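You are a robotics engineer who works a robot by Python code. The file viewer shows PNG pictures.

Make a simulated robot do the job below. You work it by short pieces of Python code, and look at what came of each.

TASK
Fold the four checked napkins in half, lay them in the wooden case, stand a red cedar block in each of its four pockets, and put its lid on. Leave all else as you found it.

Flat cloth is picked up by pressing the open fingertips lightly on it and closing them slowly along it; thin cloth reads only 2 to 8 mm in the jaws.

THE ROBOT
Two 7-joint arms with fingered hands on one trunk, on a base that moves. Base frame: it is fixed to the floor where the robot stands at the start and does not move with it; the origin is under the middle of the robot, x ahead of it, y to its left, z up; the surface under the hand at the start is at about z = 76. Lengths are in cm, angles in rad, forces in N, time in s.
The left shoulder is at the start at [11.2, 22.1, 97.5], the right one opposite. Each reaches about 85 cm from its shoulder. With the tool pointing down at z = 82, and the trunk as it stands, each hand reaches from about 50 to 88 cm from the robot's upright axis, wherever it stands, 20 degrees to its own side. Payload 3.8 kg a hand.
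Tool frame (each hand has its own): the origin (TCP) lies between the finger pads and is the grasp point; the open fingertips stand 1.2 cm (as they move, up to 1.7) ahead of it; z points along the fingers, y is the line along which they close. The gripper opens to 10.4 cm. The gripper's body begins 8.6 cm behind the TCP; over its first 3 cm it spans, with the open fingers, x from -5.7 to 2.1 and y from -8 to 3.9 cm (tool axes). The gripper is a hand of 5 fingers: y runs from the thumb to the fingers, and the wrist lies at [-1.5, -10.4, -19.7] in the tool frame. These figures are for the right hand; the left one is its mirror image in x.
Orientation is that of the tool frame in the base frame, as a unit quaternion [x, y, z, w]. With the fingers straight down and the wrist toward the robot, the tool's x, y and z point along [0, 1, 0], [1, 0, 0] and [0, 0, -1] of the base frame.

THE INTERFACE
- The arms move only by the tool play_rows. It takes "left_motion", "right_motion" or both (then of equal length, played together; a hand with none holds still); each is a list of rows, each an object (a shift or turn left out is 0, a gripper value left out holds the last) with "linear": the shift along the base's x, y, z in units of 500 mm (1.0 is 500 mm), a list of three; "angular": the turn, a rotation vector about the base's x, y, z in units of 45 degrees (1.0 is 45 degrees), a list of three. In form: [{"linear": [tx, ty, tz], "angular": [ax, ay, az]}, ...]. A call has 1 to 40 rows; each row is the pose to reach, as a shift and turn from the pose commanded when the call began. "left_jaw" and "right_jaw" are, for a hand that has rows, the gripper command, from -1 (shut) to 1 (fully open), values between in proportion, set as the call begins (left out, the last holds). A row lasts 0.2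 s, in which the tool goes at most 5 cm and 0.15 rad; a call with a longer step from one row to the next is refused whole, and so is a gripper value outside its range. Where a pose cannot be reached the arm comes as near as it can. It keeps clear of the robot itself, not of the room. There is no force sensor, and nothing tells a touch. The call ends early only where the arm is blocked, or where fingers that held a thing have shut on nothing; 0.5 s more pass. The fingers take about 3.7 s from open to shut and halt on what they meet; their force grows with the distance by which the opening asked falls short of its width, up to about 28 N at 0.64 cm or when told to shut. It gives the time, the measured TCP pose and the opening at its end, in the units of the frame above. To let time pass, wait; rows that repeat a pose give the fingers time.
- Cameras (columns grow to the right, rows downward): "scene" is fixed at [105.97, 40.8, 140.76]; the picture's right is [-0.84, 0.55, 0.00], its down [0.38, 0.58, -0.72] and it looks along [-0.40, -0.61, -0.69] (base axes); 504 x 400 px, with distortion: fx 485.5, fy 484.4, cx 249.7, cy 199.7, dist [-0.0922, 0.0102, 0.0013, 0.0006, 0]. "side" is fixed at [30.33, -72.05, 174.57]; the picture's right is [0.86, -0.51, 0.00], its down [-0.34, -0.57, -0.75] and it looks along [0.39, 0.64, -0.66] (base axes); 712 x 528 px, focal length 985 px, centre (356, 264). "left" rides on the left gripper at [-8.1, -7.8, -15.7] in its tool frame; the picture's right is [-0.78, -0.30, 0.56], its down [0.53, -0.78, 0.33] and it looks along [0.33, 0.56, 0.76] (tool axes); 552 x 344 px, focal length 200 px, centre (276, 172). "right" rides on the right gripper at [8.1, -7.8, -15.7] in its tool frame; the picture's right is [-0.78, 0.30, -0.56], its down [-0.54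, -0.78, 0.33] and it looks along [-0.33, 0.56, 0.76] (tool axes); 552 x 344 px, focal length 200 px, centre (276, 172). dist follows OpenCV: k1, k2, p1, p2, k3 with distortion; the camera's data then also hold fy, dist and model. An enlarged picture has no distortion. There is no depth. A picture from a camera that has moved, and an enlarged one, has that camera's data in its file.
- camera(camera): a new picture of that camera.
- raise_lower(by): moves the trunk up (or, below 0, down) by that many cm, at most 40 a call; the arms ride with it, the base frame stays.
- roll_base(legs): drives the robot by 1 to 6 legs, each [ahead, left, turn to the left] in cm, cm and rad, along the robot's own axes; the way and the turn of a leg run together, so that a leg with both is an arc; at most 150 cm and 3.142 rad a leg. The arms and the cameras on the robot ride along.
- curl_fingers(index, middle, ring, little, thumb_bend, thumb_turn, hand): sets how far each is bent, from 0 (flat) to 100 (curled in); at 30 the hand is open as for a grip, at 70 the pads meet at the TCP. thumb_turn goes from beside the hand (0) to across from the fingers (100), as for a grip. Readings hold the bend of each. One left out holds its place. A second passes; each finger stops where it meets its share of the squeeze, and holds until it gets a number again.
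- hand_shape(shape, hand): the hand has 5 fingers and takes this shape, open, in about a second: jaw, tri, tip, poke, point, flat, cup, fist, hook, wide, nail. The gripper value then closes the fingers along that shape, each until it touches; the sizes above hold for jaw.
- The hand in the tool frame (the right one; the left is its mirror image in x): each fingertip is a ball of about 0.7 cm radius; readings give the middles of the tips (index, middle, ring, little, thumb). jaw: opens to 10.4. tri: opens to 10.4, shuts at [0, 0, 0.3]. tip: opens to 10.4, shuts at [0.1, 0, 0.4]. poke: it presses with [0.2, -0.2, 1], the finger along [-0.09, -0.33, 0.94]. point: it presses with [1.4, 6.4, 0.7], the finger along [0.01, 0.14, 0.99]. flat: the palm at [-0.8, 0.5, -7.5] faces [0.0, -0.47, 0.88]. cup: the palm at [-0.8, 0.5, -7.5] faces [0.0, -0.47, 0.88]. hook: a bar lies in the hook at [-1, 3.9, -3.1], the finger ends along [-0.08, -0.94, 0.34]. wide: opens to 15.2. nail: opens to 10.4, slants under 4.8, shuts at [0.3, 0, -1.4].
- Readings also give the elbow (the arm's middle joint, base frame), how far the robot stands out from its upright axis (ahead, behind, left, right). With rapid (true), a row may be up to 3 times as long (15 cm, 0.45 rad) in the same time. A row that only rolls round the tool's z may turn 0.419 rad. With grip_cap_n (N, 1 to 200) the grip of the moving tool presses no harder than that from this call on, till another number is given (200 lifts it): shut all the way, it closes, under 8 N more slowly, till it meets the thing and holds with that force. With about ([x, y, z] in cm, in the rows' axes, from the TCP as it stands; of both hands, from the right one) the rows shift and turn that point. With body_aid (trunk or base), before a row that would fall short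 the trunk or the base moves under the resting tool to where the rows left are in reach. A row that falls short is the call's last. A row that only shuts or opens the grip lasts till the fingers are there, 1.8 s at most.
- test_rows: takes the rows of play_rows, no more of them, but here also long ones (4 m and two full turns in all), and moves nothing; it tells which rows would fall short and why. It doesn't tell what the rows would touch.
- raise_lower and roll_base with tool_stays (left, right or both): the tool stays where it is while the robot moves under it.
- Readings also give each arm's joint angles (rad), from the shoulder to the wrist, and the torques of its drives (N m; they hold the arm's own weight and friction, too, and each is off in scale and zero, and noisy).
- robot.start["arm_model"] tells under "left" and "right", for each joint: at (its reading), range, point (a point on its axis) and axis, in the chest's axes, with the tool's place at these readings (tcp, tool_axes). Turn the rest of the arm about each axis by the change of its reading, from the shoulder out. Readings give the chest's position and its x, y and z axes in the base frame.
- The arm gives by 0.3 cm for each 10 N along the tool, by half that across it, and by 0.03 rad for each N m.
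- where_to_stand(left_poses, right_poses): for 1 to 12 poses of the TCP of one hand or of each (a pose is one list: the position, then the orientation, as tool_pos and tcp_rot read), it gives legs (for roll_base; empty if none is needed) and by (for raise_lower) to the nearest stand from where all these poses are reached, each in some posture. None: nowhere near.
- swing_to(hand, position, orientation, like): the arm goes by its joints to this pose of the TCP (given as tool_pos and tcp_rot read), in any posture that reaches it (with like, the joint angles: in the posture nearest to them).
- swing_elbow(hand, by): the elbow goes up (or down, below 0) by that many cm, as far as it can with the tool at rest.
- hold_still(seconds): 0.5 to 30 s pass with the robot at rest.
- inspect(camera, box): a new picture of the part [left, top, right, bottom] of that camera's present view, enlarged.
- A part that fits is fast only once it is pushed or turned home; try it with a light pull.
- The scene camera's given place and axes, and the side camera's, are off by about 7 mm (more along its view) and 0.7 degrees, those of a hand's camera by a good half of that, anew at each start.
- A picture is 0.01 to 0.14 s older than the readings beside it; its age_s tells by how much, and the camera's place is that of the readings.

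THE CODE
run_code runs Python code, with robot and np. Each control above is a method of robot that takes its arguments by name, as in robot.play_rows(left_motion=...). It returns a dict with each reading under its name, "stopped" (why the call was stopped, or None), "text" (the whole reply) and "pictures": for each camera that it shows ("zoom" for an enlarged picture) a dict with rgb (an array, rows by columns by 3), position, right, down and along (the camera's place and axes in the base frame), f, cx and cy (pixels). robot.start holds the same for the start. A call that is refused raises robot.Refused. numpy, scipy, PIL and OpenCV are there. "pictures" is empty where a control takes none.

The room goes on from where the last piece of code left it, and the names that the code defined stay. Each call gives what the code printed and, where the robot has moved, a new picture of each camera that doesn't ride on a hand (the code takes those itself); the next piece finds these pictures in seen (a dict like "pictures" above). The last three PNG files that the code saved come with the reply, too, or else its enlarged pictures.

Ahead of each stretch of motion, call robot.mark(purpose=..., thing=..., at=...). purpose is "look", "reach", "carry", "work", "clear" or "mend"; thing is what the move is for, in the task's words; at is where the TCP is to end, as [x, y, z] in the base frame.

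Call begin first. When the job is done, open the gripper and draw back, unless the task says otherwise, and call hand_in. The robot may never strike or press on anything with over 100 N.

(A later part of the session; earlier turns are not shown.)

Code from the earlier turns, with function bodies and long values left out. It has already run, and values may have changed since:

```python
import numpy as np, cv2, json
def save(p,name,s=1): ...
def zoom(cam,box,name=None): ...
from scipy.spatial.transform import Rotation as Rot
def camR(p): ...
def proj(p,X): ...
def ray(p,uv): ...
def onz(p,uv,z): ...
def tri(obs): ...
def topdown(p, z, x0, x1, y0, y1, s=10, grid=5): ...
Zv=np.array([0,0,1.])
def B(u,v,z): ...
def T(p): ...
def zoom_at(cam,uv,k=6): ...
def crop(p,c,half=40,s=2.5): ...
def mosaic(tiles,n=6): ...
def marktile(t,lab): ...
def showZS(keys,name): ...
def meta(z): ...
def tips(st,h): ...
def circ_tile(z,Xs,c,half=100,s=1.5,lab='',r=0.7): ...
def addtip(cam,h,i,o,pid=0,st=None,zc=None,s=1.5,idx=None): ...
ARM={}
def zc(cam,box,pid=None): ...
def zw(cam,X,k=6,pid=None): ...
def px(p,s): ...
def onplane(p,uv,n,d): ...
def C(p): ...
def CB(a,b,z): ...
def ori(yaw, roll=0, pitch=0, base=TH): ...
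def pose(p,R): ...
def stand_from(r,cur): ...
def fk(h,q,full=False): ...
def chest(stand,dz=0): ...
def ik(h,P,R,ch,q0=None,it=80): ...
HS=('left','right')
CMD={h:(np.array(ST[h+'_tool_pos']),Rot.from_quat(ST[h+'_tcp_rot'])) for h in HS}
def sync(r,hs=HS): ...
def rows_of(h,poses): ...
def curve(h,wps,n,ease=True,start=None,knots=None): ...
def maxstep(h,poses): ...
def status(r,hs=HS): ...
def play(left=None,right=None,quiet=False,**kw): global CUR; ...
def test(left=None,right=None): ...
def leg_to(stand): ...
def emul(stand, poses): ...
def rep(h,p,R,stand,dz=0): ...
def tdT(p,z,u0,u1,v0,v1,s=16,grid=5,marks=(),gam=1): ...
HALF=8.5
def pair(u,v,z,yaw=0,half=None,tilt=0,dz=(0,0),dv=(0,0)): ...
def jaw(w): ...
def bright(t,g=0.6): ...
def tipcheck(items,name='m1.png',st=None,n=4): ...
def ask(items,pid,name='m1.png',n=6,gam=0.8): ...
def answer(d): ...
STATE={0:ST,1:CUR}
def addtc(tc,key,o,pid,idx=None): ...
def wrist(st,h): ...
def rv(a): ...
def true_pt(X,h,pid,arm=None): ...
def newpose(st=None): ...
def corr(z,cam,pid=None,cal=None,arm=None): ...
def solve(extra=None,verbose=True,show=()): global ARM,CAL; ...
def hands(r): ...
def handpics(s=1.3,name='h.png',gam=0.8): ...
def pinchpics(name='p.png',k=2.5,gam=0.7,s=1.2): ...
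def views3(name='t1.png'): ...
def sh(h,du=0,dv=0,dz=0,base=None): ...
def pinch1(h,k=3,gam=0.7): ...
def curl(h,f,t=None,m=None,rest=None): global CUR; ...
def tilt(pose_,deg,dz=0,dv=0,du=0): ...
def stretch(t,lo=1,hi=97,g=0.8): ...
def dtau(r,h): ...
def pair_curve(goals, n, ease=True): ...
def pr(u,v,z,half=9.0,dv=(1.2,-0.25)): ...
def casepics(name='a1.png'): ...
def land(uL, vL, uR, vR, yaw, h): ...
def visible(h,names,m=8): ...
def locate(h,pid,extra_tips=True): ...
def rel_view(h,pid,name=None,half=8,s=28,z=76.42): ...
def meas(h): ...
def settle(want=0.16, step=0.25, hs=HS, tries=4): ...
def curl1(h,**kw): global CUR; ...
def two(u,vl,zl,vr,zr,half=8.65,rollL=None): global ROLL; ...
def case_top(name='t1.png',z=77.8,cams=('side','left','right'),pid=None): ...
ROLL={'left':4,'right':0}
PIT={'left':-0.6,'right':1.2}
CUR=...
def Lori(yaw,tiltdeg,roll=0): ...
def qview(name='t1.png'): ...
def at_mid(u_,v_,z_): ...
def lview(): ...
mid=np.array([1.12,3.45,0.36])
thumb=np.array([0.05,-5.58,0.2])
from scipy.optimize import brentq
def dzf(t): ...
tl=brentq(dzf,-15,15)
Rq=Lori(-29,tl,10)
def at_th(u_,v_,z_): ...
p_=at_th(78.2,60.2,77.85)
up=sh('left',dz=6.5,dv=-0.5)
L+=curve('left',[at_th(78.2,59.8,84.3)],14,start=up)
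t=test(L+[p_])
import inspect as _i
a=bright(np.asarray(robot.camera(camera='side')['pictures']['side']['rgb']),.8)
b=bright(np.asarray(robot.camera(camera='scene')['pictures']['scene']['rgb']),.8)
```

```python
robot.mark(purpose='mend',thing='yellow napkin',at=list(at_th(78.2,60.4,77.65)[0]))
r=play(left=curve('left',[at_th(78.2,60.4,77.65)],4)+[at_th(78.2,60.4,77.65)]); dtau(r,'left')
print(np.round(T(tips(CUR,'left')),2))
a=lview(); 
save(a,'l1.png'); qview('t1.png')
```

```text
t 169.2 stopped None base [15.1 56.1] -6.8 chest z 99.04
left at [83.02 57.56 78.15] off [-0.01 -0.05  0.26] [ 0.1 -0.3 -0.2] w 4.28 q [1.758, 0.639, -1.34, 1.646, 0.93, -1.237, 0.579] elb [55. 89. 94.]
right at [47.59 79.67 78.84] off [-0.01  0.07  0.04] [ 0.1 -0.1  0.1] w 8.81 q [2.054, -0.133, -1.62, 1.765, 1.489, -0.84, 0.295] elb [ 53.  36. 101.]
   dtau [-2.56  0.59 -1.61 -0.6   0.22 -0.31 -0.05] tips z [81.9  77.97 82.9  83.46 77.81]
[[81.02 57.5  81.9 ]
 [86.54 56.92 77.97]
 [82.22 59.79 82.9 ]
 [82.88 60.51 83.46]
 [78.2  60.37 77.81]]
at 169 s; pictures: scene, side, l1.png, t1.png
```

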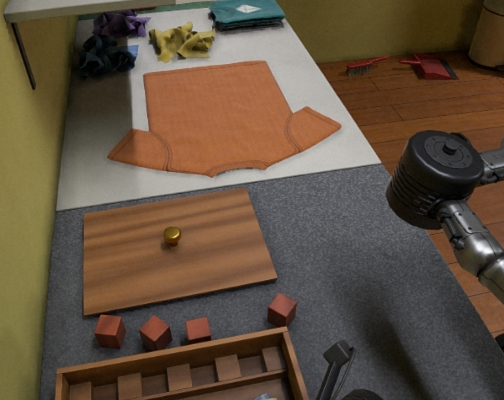

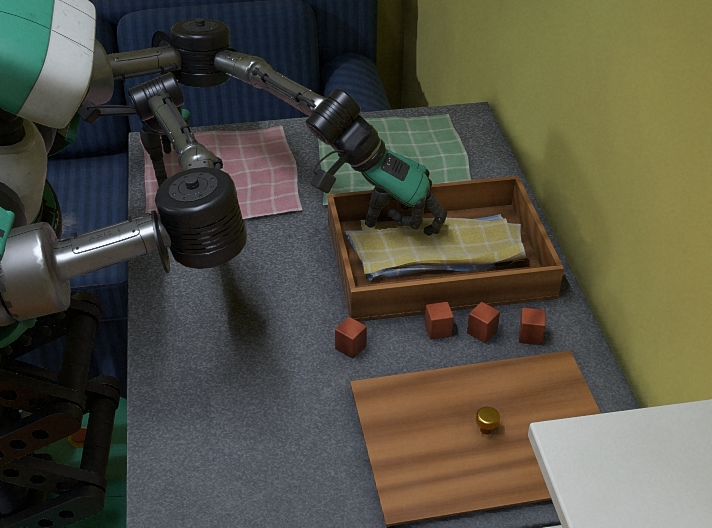

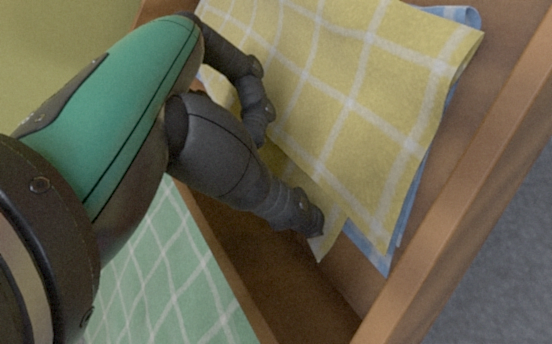

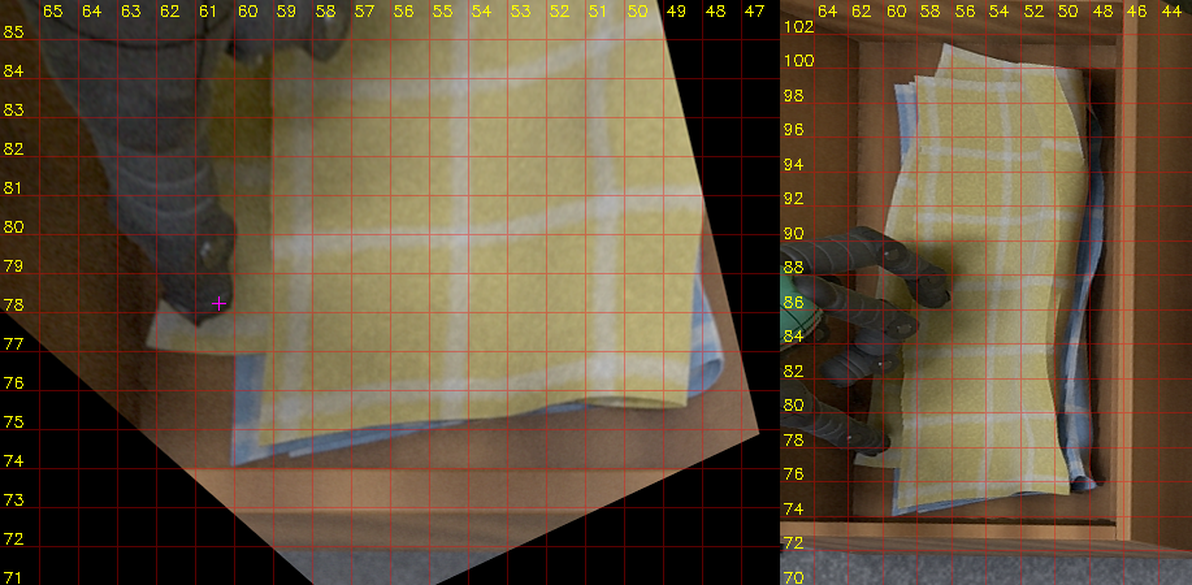

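```python
r=curl1('left',middle=34); dtau(r,'left')
print(np.round(T(tips(CUR,'left')),2))
save(lview(),'l1.png'); qview('t1.png')
```

```text
curl left {'middle': 34} t 170.1 None off [ 0.01 -0.05  0.24] w 4.3 [[-0.34, -1.66, -3.9], [1.13, 5.19, 0.38], [2.38, -1.72, -4.42], [3.41, -1.49, -4.8], [0.19, -5.63, 0.21]] [90.0, 35.0, 90.0, 90.0, 33.0, 99.0]
   dtau [-2.46  0.36 -1.95 -0.4   0.21 -0.31  0.02] tips z [81.89 78.02 82.88 83.44 77.89]
[[81.05 57.51 81.89]
 [88.14 56.06 78.02]
 [82.25 59.8  82.88]
 [82.91 60.52 83.44]
 [78.24 60.51 77.89]]
at 170 s; pictures: scene, side, l1.png, t1.png
```

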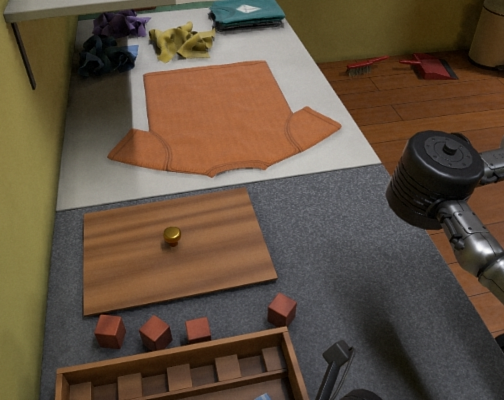

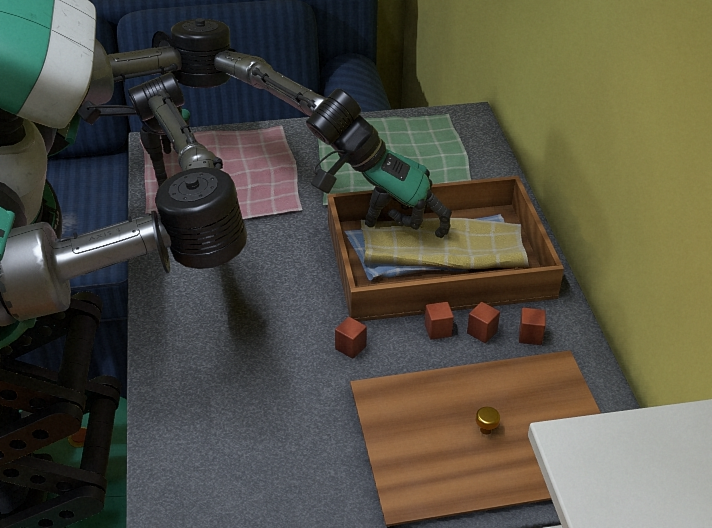

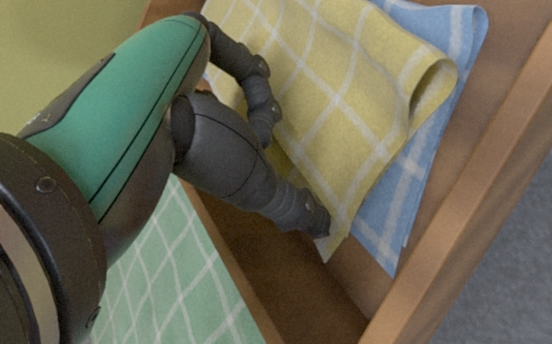

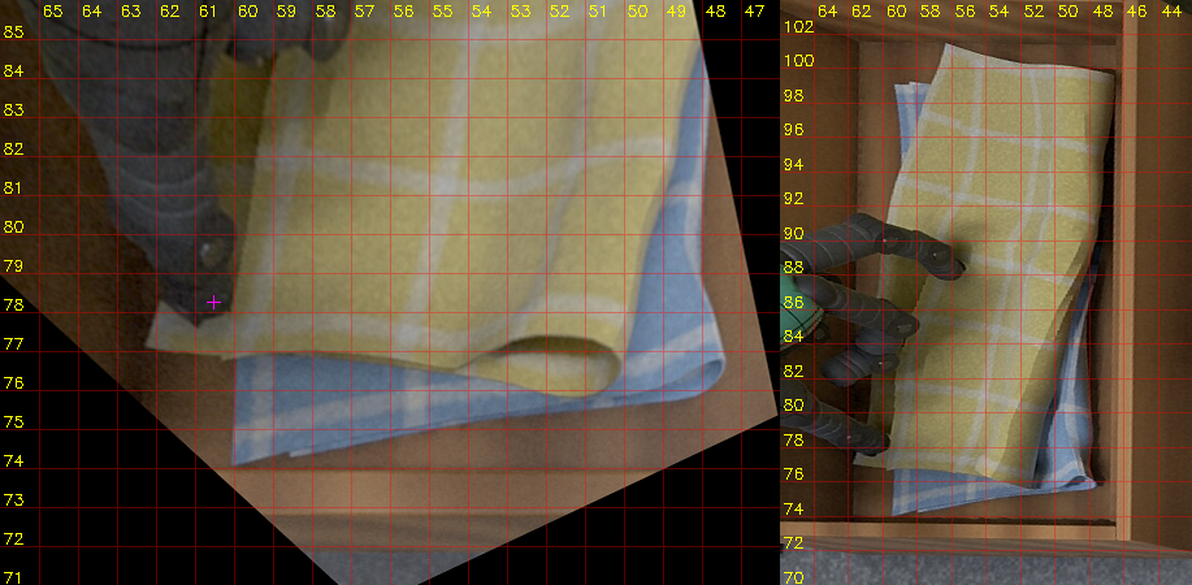

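```python
print(ROLL,PIT,HALF)
g=pair(56.1,80,78.8,-1); print({h:np.round(T(g[h][0]),2) for h in g})
up=sh('left',dz=7)
robot.mark(purpose='clear',thing='yellow napkin',at=list(up[0]))
r=play(left=curve('left',[up],4),quiet=True)
from scipy.spatial.transform import Slerp
Rm=Slerp([0,1],Rot.concatenate([up[1],g['left'][1]]))
L=curve('left',[(B(77,66,87.5),Rm(.35)),(B(67,77.5,85),Rm(.9)),g['left']],13)
print(maxstep('left',L) if False else '', test(left=L))
```

```text
{'left': 4, 'right': 0} {'left': -0.6, 'right': 1.2} 8.5
{'left': array([64.6 , 79.85, 78.8 ]), 'right': array([47.6 , 80.15, 78.8 ])}
 every row is in reach
left fingertips at the last pose, as now bent (base frame): [[88.5, 54.0, 82.6], [87.6, 46.9, 78.5], [91.1, 53.1, 83.3], [91.9, 52.5, 83.8], [90.7, 57.3, 78.4]]
at 172 s; pictures: scene, side
```

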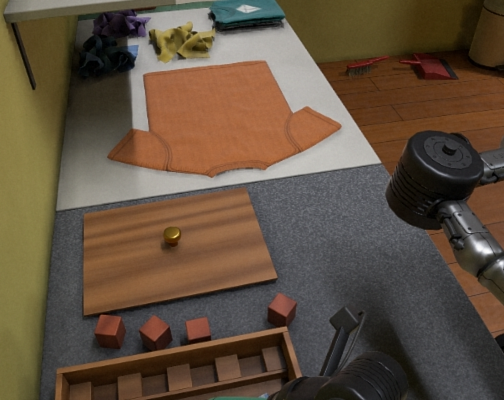

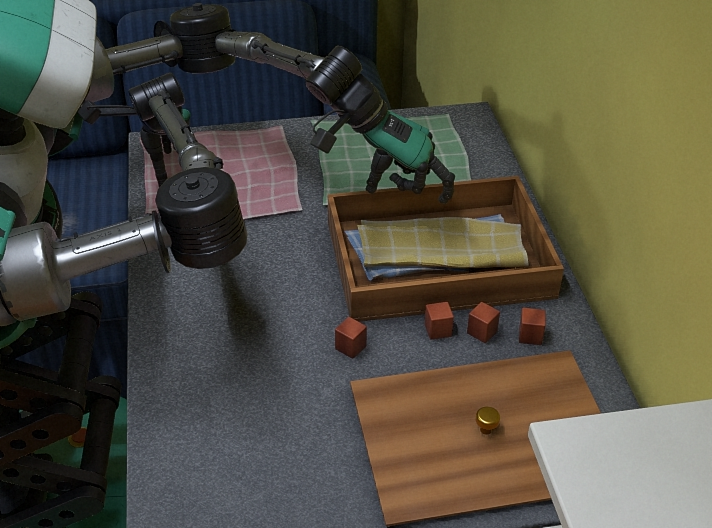

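```python
casepics('a1.png')
goal=(B(64.7,80.1,78.8),g['left'][1])
L=curve('left',[(B(77,66,87.5),Rm(.35)),(B(67,77.5,85),Rm(.9)),goal],13)
robot.mark(purpose='reach',thing='pink napkin',at=list(goal[0]))
r=play(left=L,left_jaw=jaw(8.6)); hands(r)
handpics()
```

```text
t 175.1 stopped None base [15.1 56.1] -6.8 chest z 98.97
left at [64.68 80.15 78.7 ] off [-0.02  0.05 -0.1 ] [0.  0.2 0. ] w 8.58 q [1.489, 1.559, -1.091, 1.988, 2.138, -1.234, -1.157] elb [ 35. 105.  98.]
right at [47.64 79.7  78.81] off [0.04 0.1  0.01] [ 0.1 -0.1  0.1] w 8.81 q [2.056, -0.133, -1.616, 1.765, 1.489, -0.841, 0.297] elb [ 53.  36. 101.]
left [[-0.59, 4.99, 0.45], [1.15, 5.03, 0.41], [2.65, 4.99, -0.08], [4.38, 5.08, -1.57], [-0.03, -5.13, 0.28]] [36.0, 37.0, 37.0, 37.0, 38.0, 98.0] [8.43, 5.48, 7.01, 1.27, 0.83, 0.48, -0.06]
right [[0.58, 5.02, 0.39], [-1.13, 4.99, 0.41], [-2.76, 5.01, 0.0], [-4.37, 5.1, -1.57], [-0.02, -5.07, 0.17]] [37.0, 37.0, 37.0, 37.0, 36.0, 98.0] [10.76, 0.94, 8.75, -0.89, -0.2, 0.78, -0.06]
at 175 s; pictures: scene, side, a1.png, h.png
```

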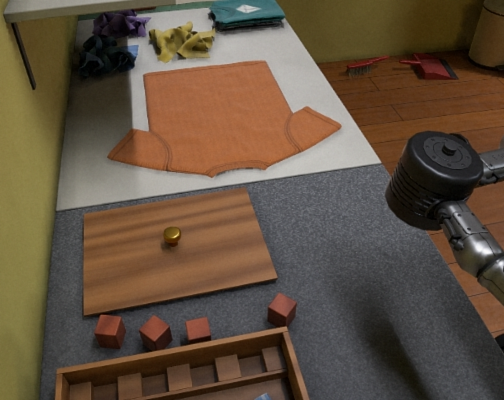

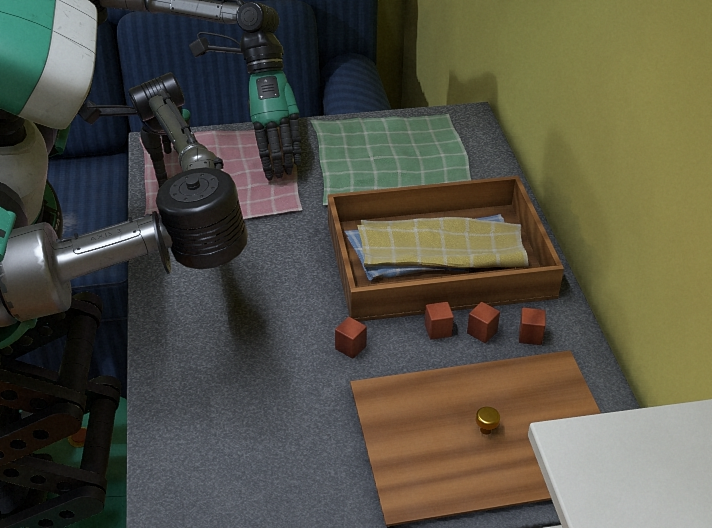

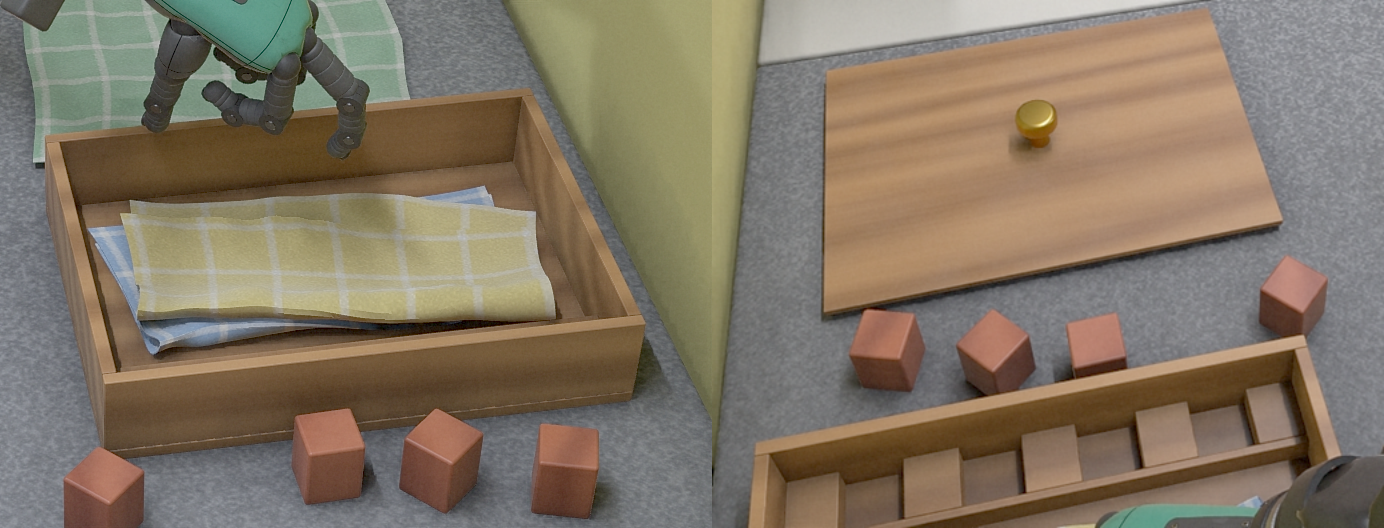

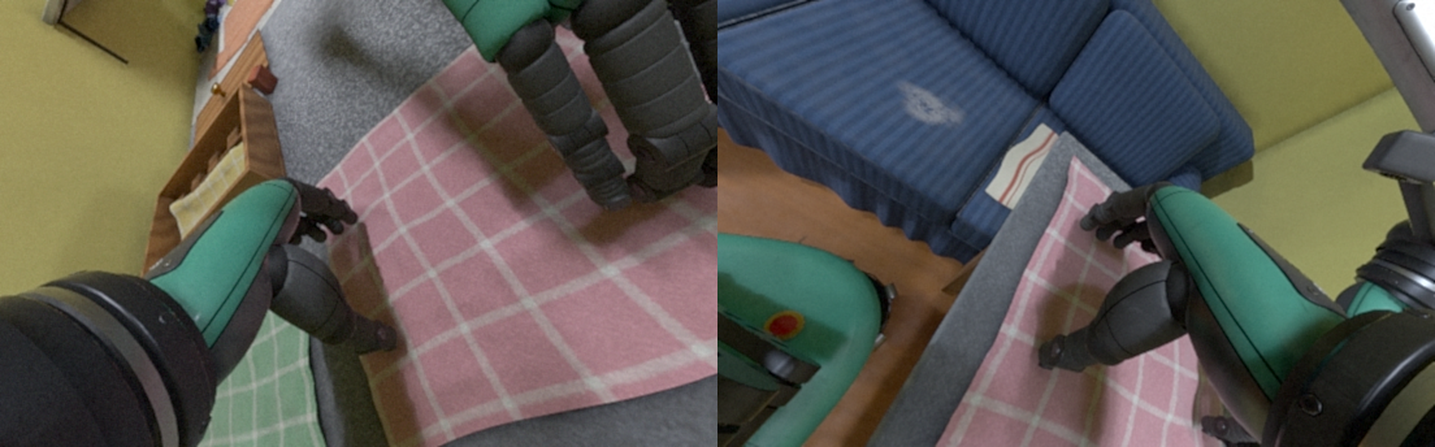

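```python
print({k:np.round(T(true_pt(np.array(STATE[k[1]][k[0]+'_tool_pos']),*k)-np.array(STATE[k[1]][k[0]+'_tool_pos'])),2).tolist()+np.round(T(STATE[k[1]][k[0]+'_tool_pos']),1).tolist() for k in ARM})
pidP=max(k[1] for k in ARM)
FREE=CUR
a=rel_view('left',None); b=rel_view('right',pidP)
save(np.hstack([a,b]),'r.png',1.1)
s=tdT(zc('side',[120,95,330,240]),76.42,40,72,64,96,22,grid=2,gam=.8); save(s,'s.png')
for h in HS: print(h,np.round(T(tips(CUR,h)),2).tolist())
```

```text
{('left', 0): [0.29, -0.23, -0.09, 45.2, 38.8, 90.4], ('left', 1): [0.36, -0.07, 0.02, 63.8, 19.9, 80.0], ('right', 0): [0.0, -0.06, -0.04, 49.8, -4.4, 95.0], ('right', 1): [-0.31, 0.43, 0.62, 46.8, 20.4, 80.0], ('left', 4): [-0.1, 0.1, 0.15, 64.7, 51.9, 78.9], ('right', 4): [-0.31, 0.35, -0.18, 47.3, 48.1, 78.4], ('left', 5): [-0.11, 0.09, 0.15, 64.6, 49.9, 78.4], ('right', 5): [-0.32, 0.32, -0.17, 47.7, 46.0, 78.4], ('left', 6): [-0.11, 0.09, 0.14, 64.6, 49.6, 77.5], ('right', 6): [-0.32, 0.32, -0.17, 47.7, 46.0, 78.4], ('left', 7): [-0.11, 0.09, 0.14, 66.3, 52.1, 92.5], ('right', 7): [-0.34, 0.33, -0.18, 49.0, 51.8, 92.3], ('left', 8): [0.0, 0.0, 0.0, 92.3, 51.6, 87.3], ('right', 8): [-0.56, 0.4, 0.35, 74.6, 47.8, 87.2], ('left', 10): [0.0, 0.0, 0.0, 77.3, 55.0, 79.9]}
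left [[64.04, 75.16, 78.26], [65.77, 75.09, 78.42], [67.23, 75.12, 79.01], [68.86, 75.01, 80.61], [64.75, 85.27, 78.37]]
right [[47.14, 84.74, 78.53], [48.85, 84.68, 78.52], [50.48, 84.66, 78.93], [52.08, 84.69, 80.5], [47.57, 74.63, 78.52]]
at 175 s; pictures: r.png, s.png
```

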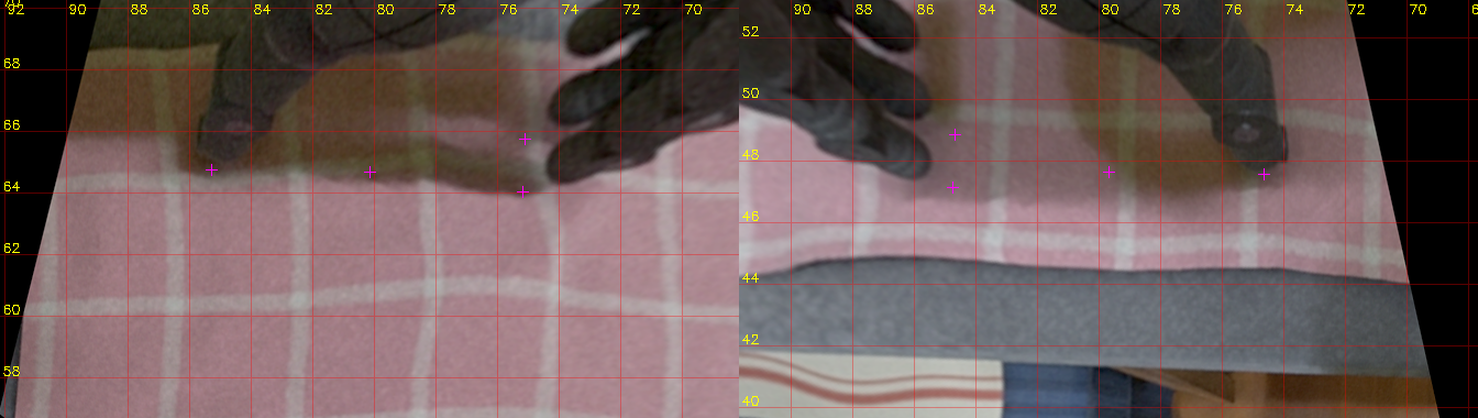

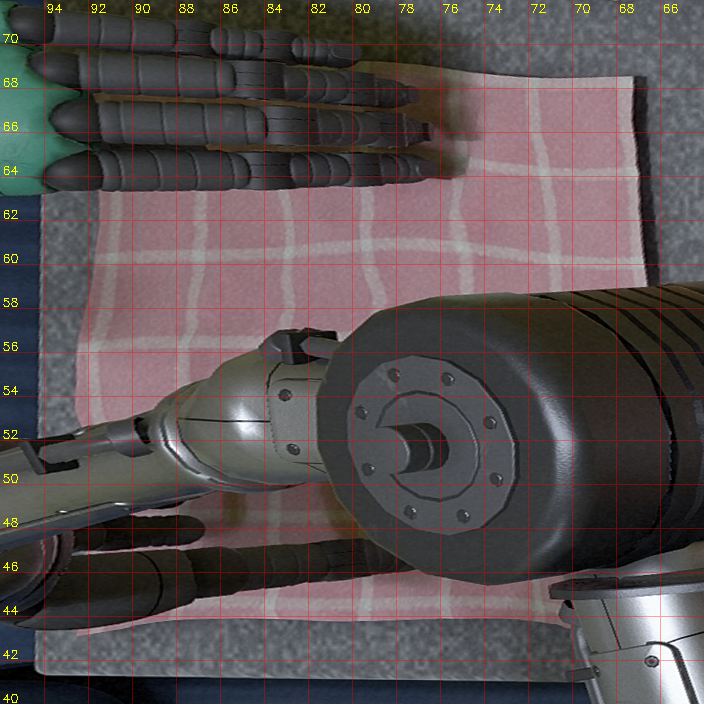

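```python
pid=newpose(); print(pid)
names=['pNL','pFL','pNR','pFR','cnl','cnr','cfr','cfl','lidA','lidD','gNL']
it=visible('left',names)+visible('right',names); print(it)
ask(it,pid)
```

```text
11
[('left', 'cnl'), ('left', 'cnr'), ('left', 'cfr'), ('left', 'lidA'), ('left', 'lidD'), ('right', 'pNL')]
at 175 s; pictures: m1.png
```

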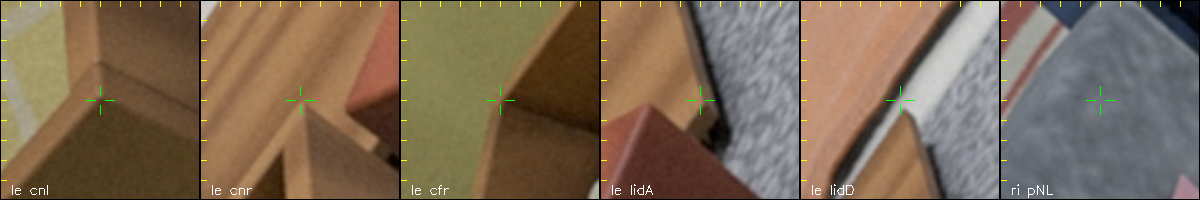

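```python
def forces(h,r=None,free=None):
    r=r or CUR; free=free or FREE
    cp=np.array(r['chest position']); cR=np.array(r['chest axes']).T
    p,O,pts,axs=fk(h,np.array(r[h+'_joint angles']),True); pts=pts@cR.T+cp; axs=axs@cR.T
    X=tips(r,h); P=[X[4],X[:2].mean(0)]
    A=np.array([-np.cross(axs,x-pts)[:,2]/100 for x in P]).T
    dt=np.array(r[h+'_joint torques'])-free[h+'_joint torques']
    w=1/np.array([.4,.4,.3,.3,.08,.08,.08])
    f=np.linalg.lstsq(A*w[:,None],dt*w,rcond=None)[0]
    print('  ',h,'thumb/fingers N',np.round(f,1),'dt',np.round(dt,2),'res',np.round(dt-A@f,2),'off z',round(r[h+'_tool_pos'][2]-CMD[h][0][2],2),'tips z',np.round(T(X)[[0,1,4],2],2)); return f
PIT={'left':-1.2,'right':1.6}
g=pair(56.4,79.35,77.5,0,half=8.3,dz=(0.35,-0.2),dv=(0.05,0))
robot.mark(purpose='reach',thing='pink napkin',at=list(g['left'][0]))
L=curve('left',[g['left']],4); R_=curve('right',[g['right']],4)
r=play(L,R_)
for h in HS: forces(h)
```

```text
t 176.2 stopped None base [15.1 56.1] -6.8 chest z 98.93
left at [64.71 79.41 77.74] off [ 0.01  0.01 -0.11] [ 0.1  0.1 -0.2] w 8.58 q [1.471, 1.557, -1.103, 2.002, 2.129, -1.19, -1.148] elb [ 35. 105.  97.]
right at [48.15 79.47 77.35] off [0.05 0.12 0.05] [-0.2  0.  -0.2] w 8.81 q [1.974, -0.12, -1.609, 1.759, 1.438, -0.867, 0.257] elb [53. 36. 98.]
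   left thumb/fingers N [ 3.6 -2. ] dt [-0.82 -0.57 -0.33  0.07  0.    0.18 -0.03] res [-0.26 -0.39  0.22  0.07 -0.08  0.13 -0.03] off z -0.11 tips z [77.35 77.51 77.36]
   right thumb/fingers N [ 2.  -1.4] dt [-0.02 -0.08 -0.09  1.   -0.05  0.1   0.  ] res [ 0.1  -0.08  0.    1.   -0.02 -0.    0.01] off z 0.05 tips z [77.08 77.06 77.06]
at 176 s; pictures: scene, side
```

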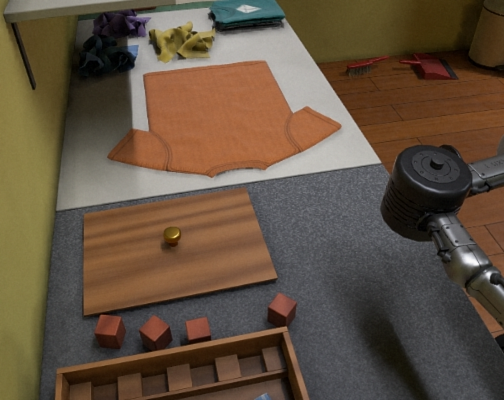

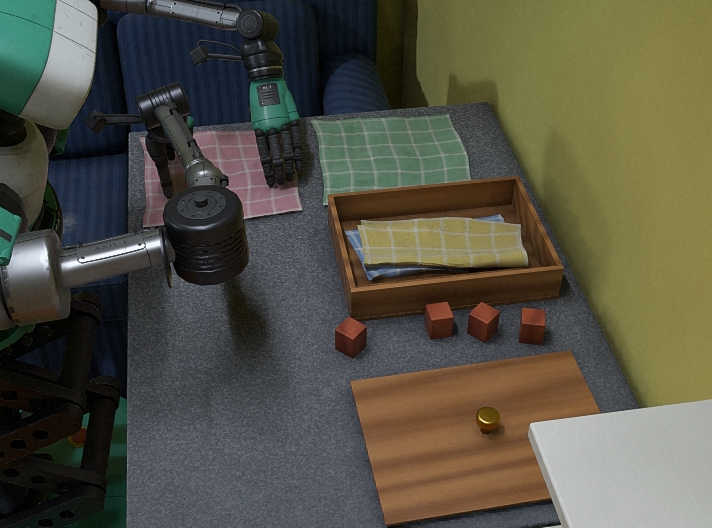

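```python
FREE=CUR
r=play([sh('left',dz=-0.38)]*2,[sh('right',dz=-0.35)]*2,quiet=True)
for h in HS: forces(h)
pinchpics()
```

```text
left thumb/fingers N [ 0.9 -0.3] dt [ 0.07  0.19 -0.38 -0.16  0.02 -0.03 -0.06] res [ 0.27  0.24 -0.18 -0.16  0.02 -0.03 -0.06] off z 0.01 tips z [77.09 77.25 77.1 ]
   right thumb/fingers N [ 6.6 -2.6] dt [-0.5  -0.75 -1.57 -0.23  0.    0.01 -0.08] res [ 0.3  -0.7  -0.12 -0.26  0.07  0.03 -0.03] off z 0.31 tips z [76.87 76.98 76.74]
at 177 s; pictures: scene, side, p.png
```

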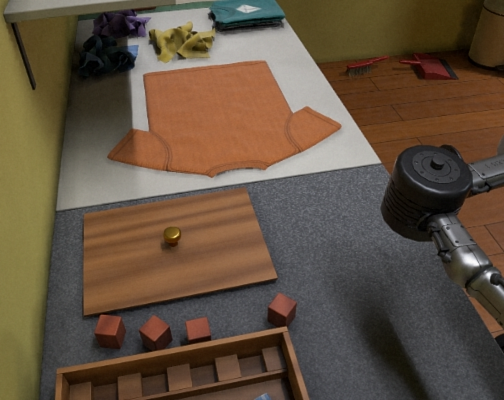

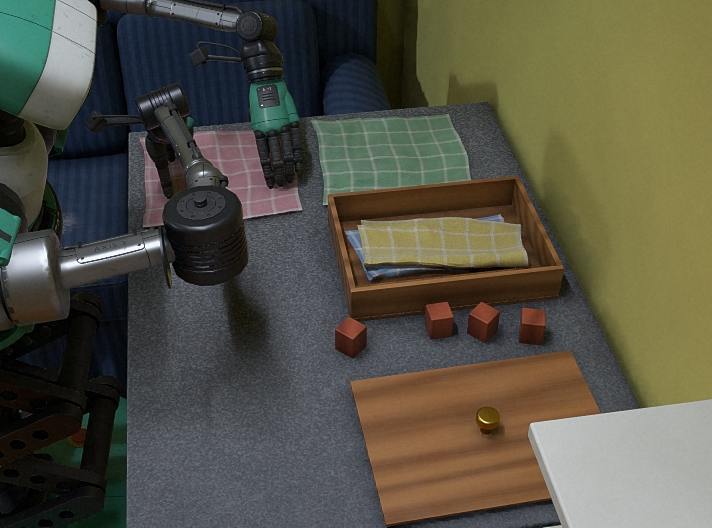

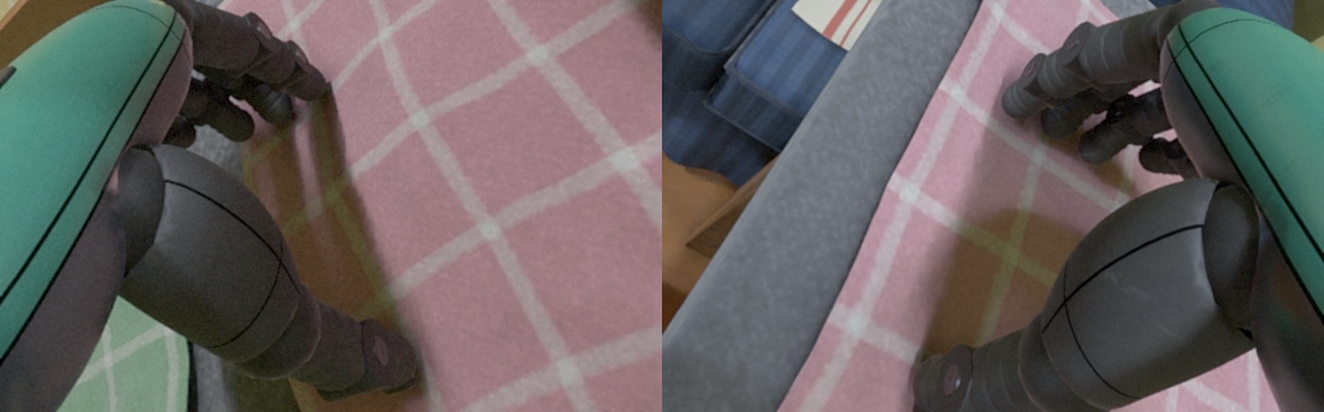

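```python
def tipzoom(name='z.png',hs=HS,k=6,gam=.6):
    rows=[]
    for h in hs:
        b=robot.camera(camera=h)['pictures'][h]; X=tips(CUR,h); ims=[]
        for P in (X[4],X[:2].mean(0)):
            ims.append(bright(np.asarray(zoom_at(h,proj(corr(b,h),P-0.5*Zv),k)['rgb']),gam))
        rows.append(np.hstack(ims))
    save(np.vstack(rows),name,1.1)
tipzoom(); status(CUR); hands(CUR)
```

```text
t 177.1 stopped None base [15.1 56.1] -6.8 chest z 98.94
left at [64.68 79.4  77.48] off [-0.02 -0.    0.01] [ 0.1 -0.1 -0.2] w 8.6 q [1.466, 1.555, -1.107, 2.002, 2.124, -1.185, -1.152] elb [ 35. 105.  97.]
right at [48.13 79.39 77.26] off [0.03 0.04 0.31] [-0.3 -0.1 -0.2] w 8.58 q [1.972, -0.122, -1.613, 1.756, 1.436, -0.867, 0.257] elb [53. 36. 98.]
left [[-0.59, 4.99, 0.45], [1.15, 5.03, 0.41], [2.65, 4.99, -0.08], [4.38, 5.08, -1.57], [-0.03, -5.13, 0.28]] [36.0, 37.0, 37.0, 37.0, 38.0, 98.0] [7.68, 5.1, 6.3, 1.18, 0.85, 0.63, -0.15]
right [[0.59, 4.45, 0.49], [-1.12, 4.84, 0.39], [-2.76, 4.51, 0.06], [-4.32, 4.59, -1.37], [0.09, -4.8, 0.41]] [40.0, 39.0, 41.0, 42.0, 36.0, 99.0] [10.24, 0.11, 7.09, -0.12, -0.25, 0.89, -0.14]
at 177 s; pictures: z.png
```

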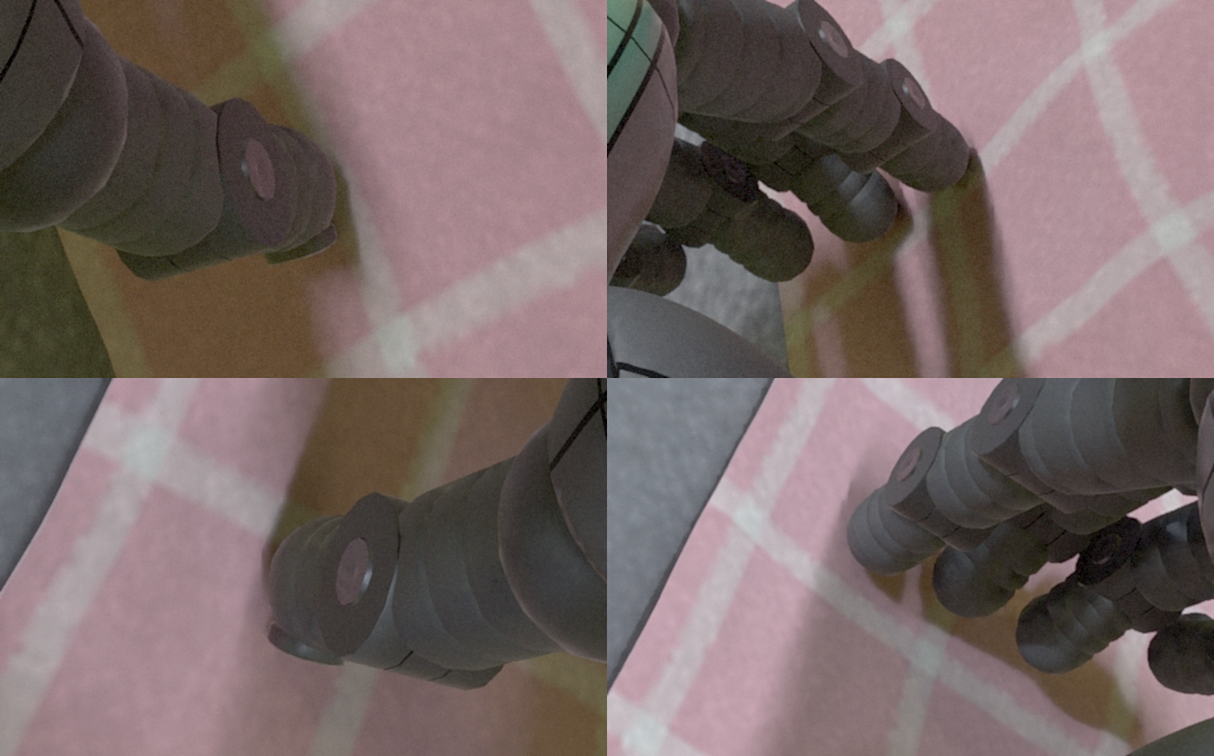

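```python
robot.mark(purpose='work',thing='pink napkin',at=list(CMD['left'][0]))
r=play([sh('left',dz=-0.15)],[tilt(CMD['right'],-0.3,dz=0.1)],quiet=True)
for h in HS: forces(h)
hands(r)
```

```text
left thumb/fingers N [0.2 3.8] dt [-1.09 -0.29 -1.58 -0.3  -0.47 -0.35 -0.03] res [ 0.33 -0.25 -0.16 -0.28  0.04 -0.07 -0.  ] off z 0.13 tips z [77.04 77.2  77.09]
   right thumb/fingers N [1.3 1.3] dt [-0.78 -0.53 -1.18 -0.21  0.13 -0.26 -0.03] res [-0.28 -0.49  0.04 -0.24  0.11  0.02 -0.01] off z 0.21 tips z [76.96 77.07 76.73]
left [[-0.59, 4.99, 0.45], [1.15, 5.03, 0.41], [2.65, 4.99, -0.08], [4.38, 5.08, -1.57], [-0.03, -5.13, 0.28]] [36.0, 37.0, 37.0, 37.0, 36.0, 98.0] [6.52, 4.62, 5.1, 1.04, 0.36, 0.31, -0.12]
right [[0.59, 4.6, 0.4], [-1.09, 4.7, 0.3], [-2.7, 4.31, -0.02], [-4.14, 4.41, -1.3], [-0.08, -4.64, 0.42]] [40.0, 40.0, 43.0, 43.0, 38.0, 99.0] [9.96, 0.33, 7.48, -0.1, -0.12, 0.62, -0.09]
at 178 s; pictures: scene, side
```

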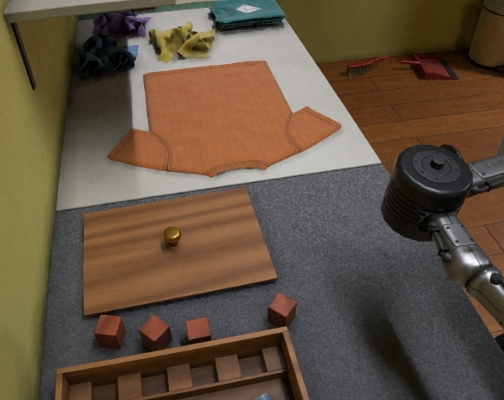

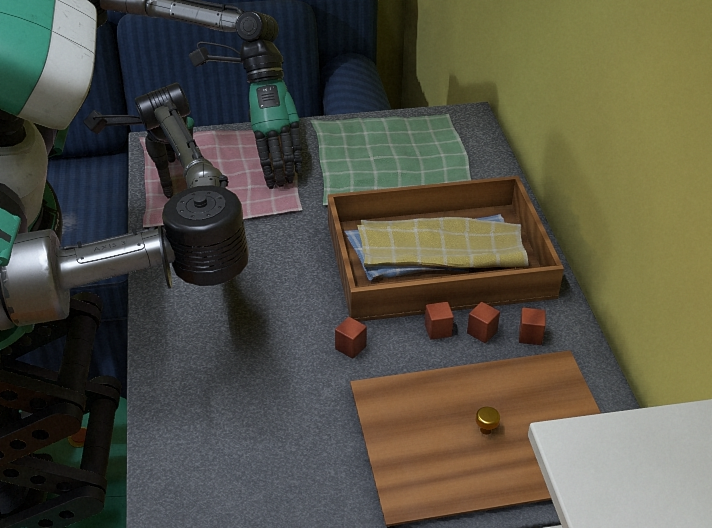

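```python
r=play([tilt(CMD['left'],-0.9,dz=0.02)],None,quiet=True)
fl=forces('left'); fr=forces('right')
if fl[0]>0.7 and fl[1]>0.3:
    r=play([CMD['left']],[CMD['right']],left_jaw=jaw(3.0),right_jaw=jaw(3.0))
    for h in HS: forces(h)
    hands(r)
pinchpics()
```

```text
left thumb/fingers N [ 6.2 -0.9] dt [-1.77 -0.4  -1.86 -0.22 -0.21 -0.09 -0.03] res [ 0.07 -0.07 -0.03 -0.2  -0.01  0.01 -0.02] off z 0.17 tips z [77.14 77.29 77.12]
   right thumb/fingers N [-3.7  5.1] dt [-0.07 -0.56 -1.18 -0.18  0.18 -0.53 -0.01] res [ 0.17 -0.52 -0.09 -0.21  0.08  0.03 -0.  ] off z 0.17 tips z [76.92 77.03 76.74]
at 178 s; pictures: scene, side, p.png
```

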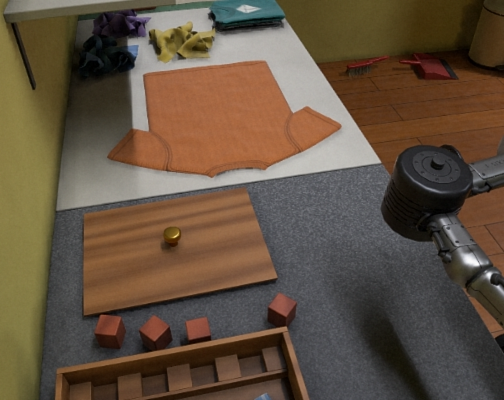

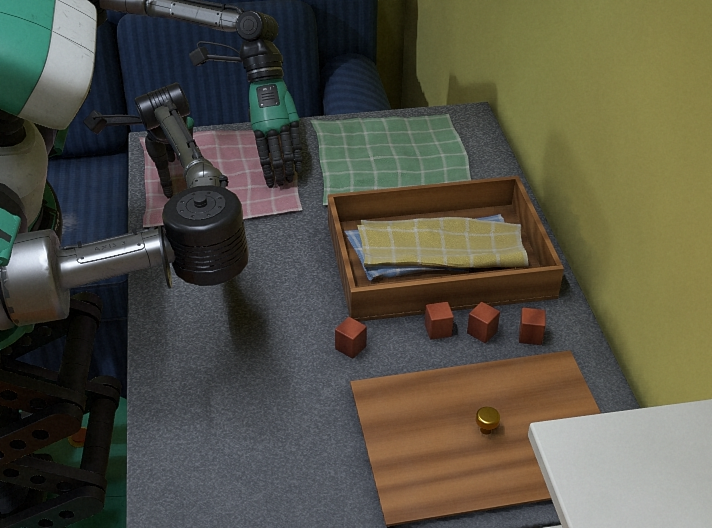

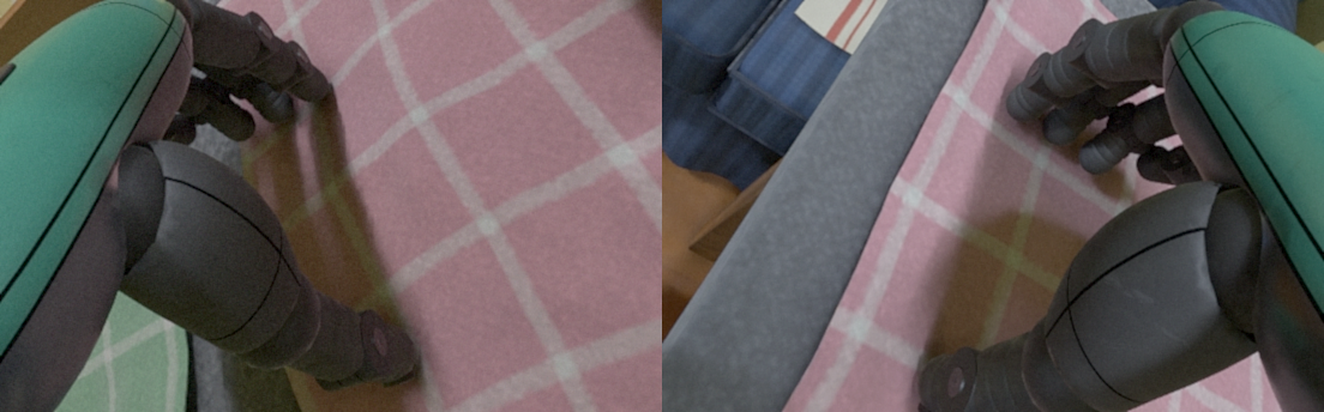

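```python
r=play([tilt(CMD['left'],0.4,dz=0.04)]*2,[CMD['right']]*2,left_jaw=jaw(3.0),right_jaw=jaw(3.0))
for h in HS: forces(h)
hands(r)
pinchpics()
```

```text
t 179.5 stopped None base [15.1 56.1] -6.8 chest z 98.93
left at [64.68 79.55 77.58] off [-0.02  0.15  0.2 ] [ 0.4  0.  -0.1] w 4.74 q [1.466, 1.559, -1.105, 2.0, 2.129, -1.185, -1.155] elb [ 35. 105.  97.]
right at [48.12 79.39 77.1 ] off [0.02 0.04 0.05] [ 0.1 -0.1 -0.2] w 2.32 q [1.97, -0.119, -1.616, 1.759, 1.431, -0.862, 0.257] elb [53. 36. 98.]
   left thumb/fingers N [ 17.2 -10.5] dt [-2.   -1.44 -2.28  0.45  0.13  0.07 -0.05] res [ 0.26 -0.82 -0.04  0.46 -0.01 -0.01 -0.05] off z 0.2 tips z [77.23 77.32 77.22]
   right thumb/fingers N [-7.5  7.1] dt [-0.08 -0.09  0.24 -0.04  0.02 -0.03  0.02] res [-0.13 -0.09  0.11 -0.04 -0.02 -0.02 -0.  ] off z 0.05 tips z [77.07 77.09 77.68]
left [[-0.64, 2.28, 0.36], [1.16, 2.42, 0.39], [2.62, 2.42, -0.05], [4.22, 2.65, -1.23], [0.14, -3.78, 0.29]] [57.0, 56.0, 57.0, 57.0, 46.0, 100.0] [5.61, 3.47, 4.4, 1.79, 0.96, 0.73, -0.14]
right [[0.56, 1.22, 0.06], [-1.05, 1.4, 0.05], [-2.71, 2.18, -0.05], [-4.15, 2.37, -1.19], [0.19, 0.46, -0.57]] [70.0, 67.0, 59.0, 59.0, 86.0, 100.0] [10.66, 0.77, 8.9, 0.07, -0.23, 0.85, -0.04]
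at 180 s; pictures: scene, side, p.png
```

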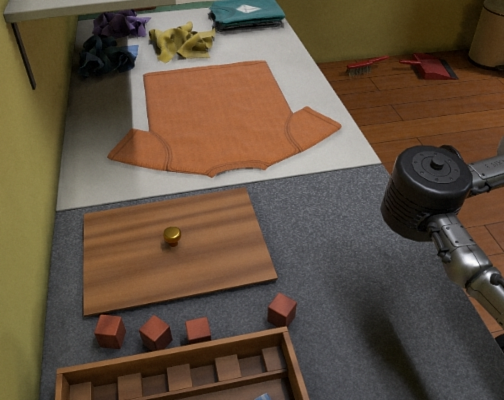

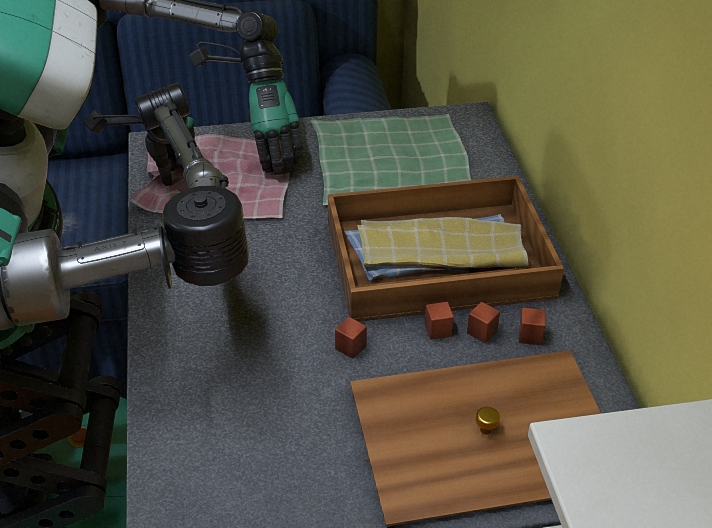

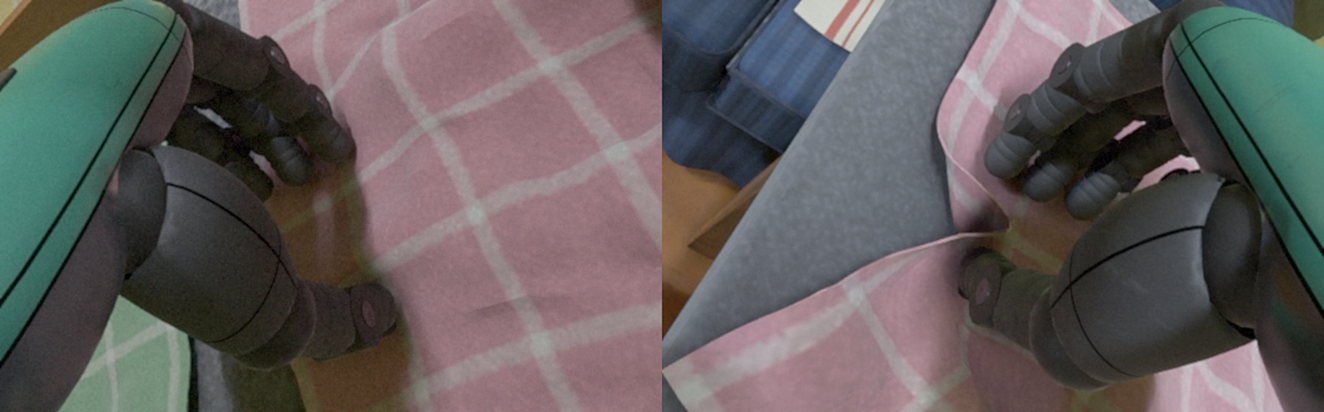

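```python
a=rel_view('left',None); b=rel_view('right',pidP)
save(np.hstack([a,b]),'r.png',1.1)
s=tdT(zc('side',[120,95,330,240]),76.42,40,72,64,96,22,grid=2,gam=.8); 
s2=bright(np.asarray(zc('side',[120,95,330,240])['rgb']),.7)
save(np.hstack([s,cv2.resize(s2,(int(s2.shape[1]*704/s2.shape[0]),704))]),'s.png')
handpics()
```

```text
at 181 s; pictures: r.png, s.png, h.png
```

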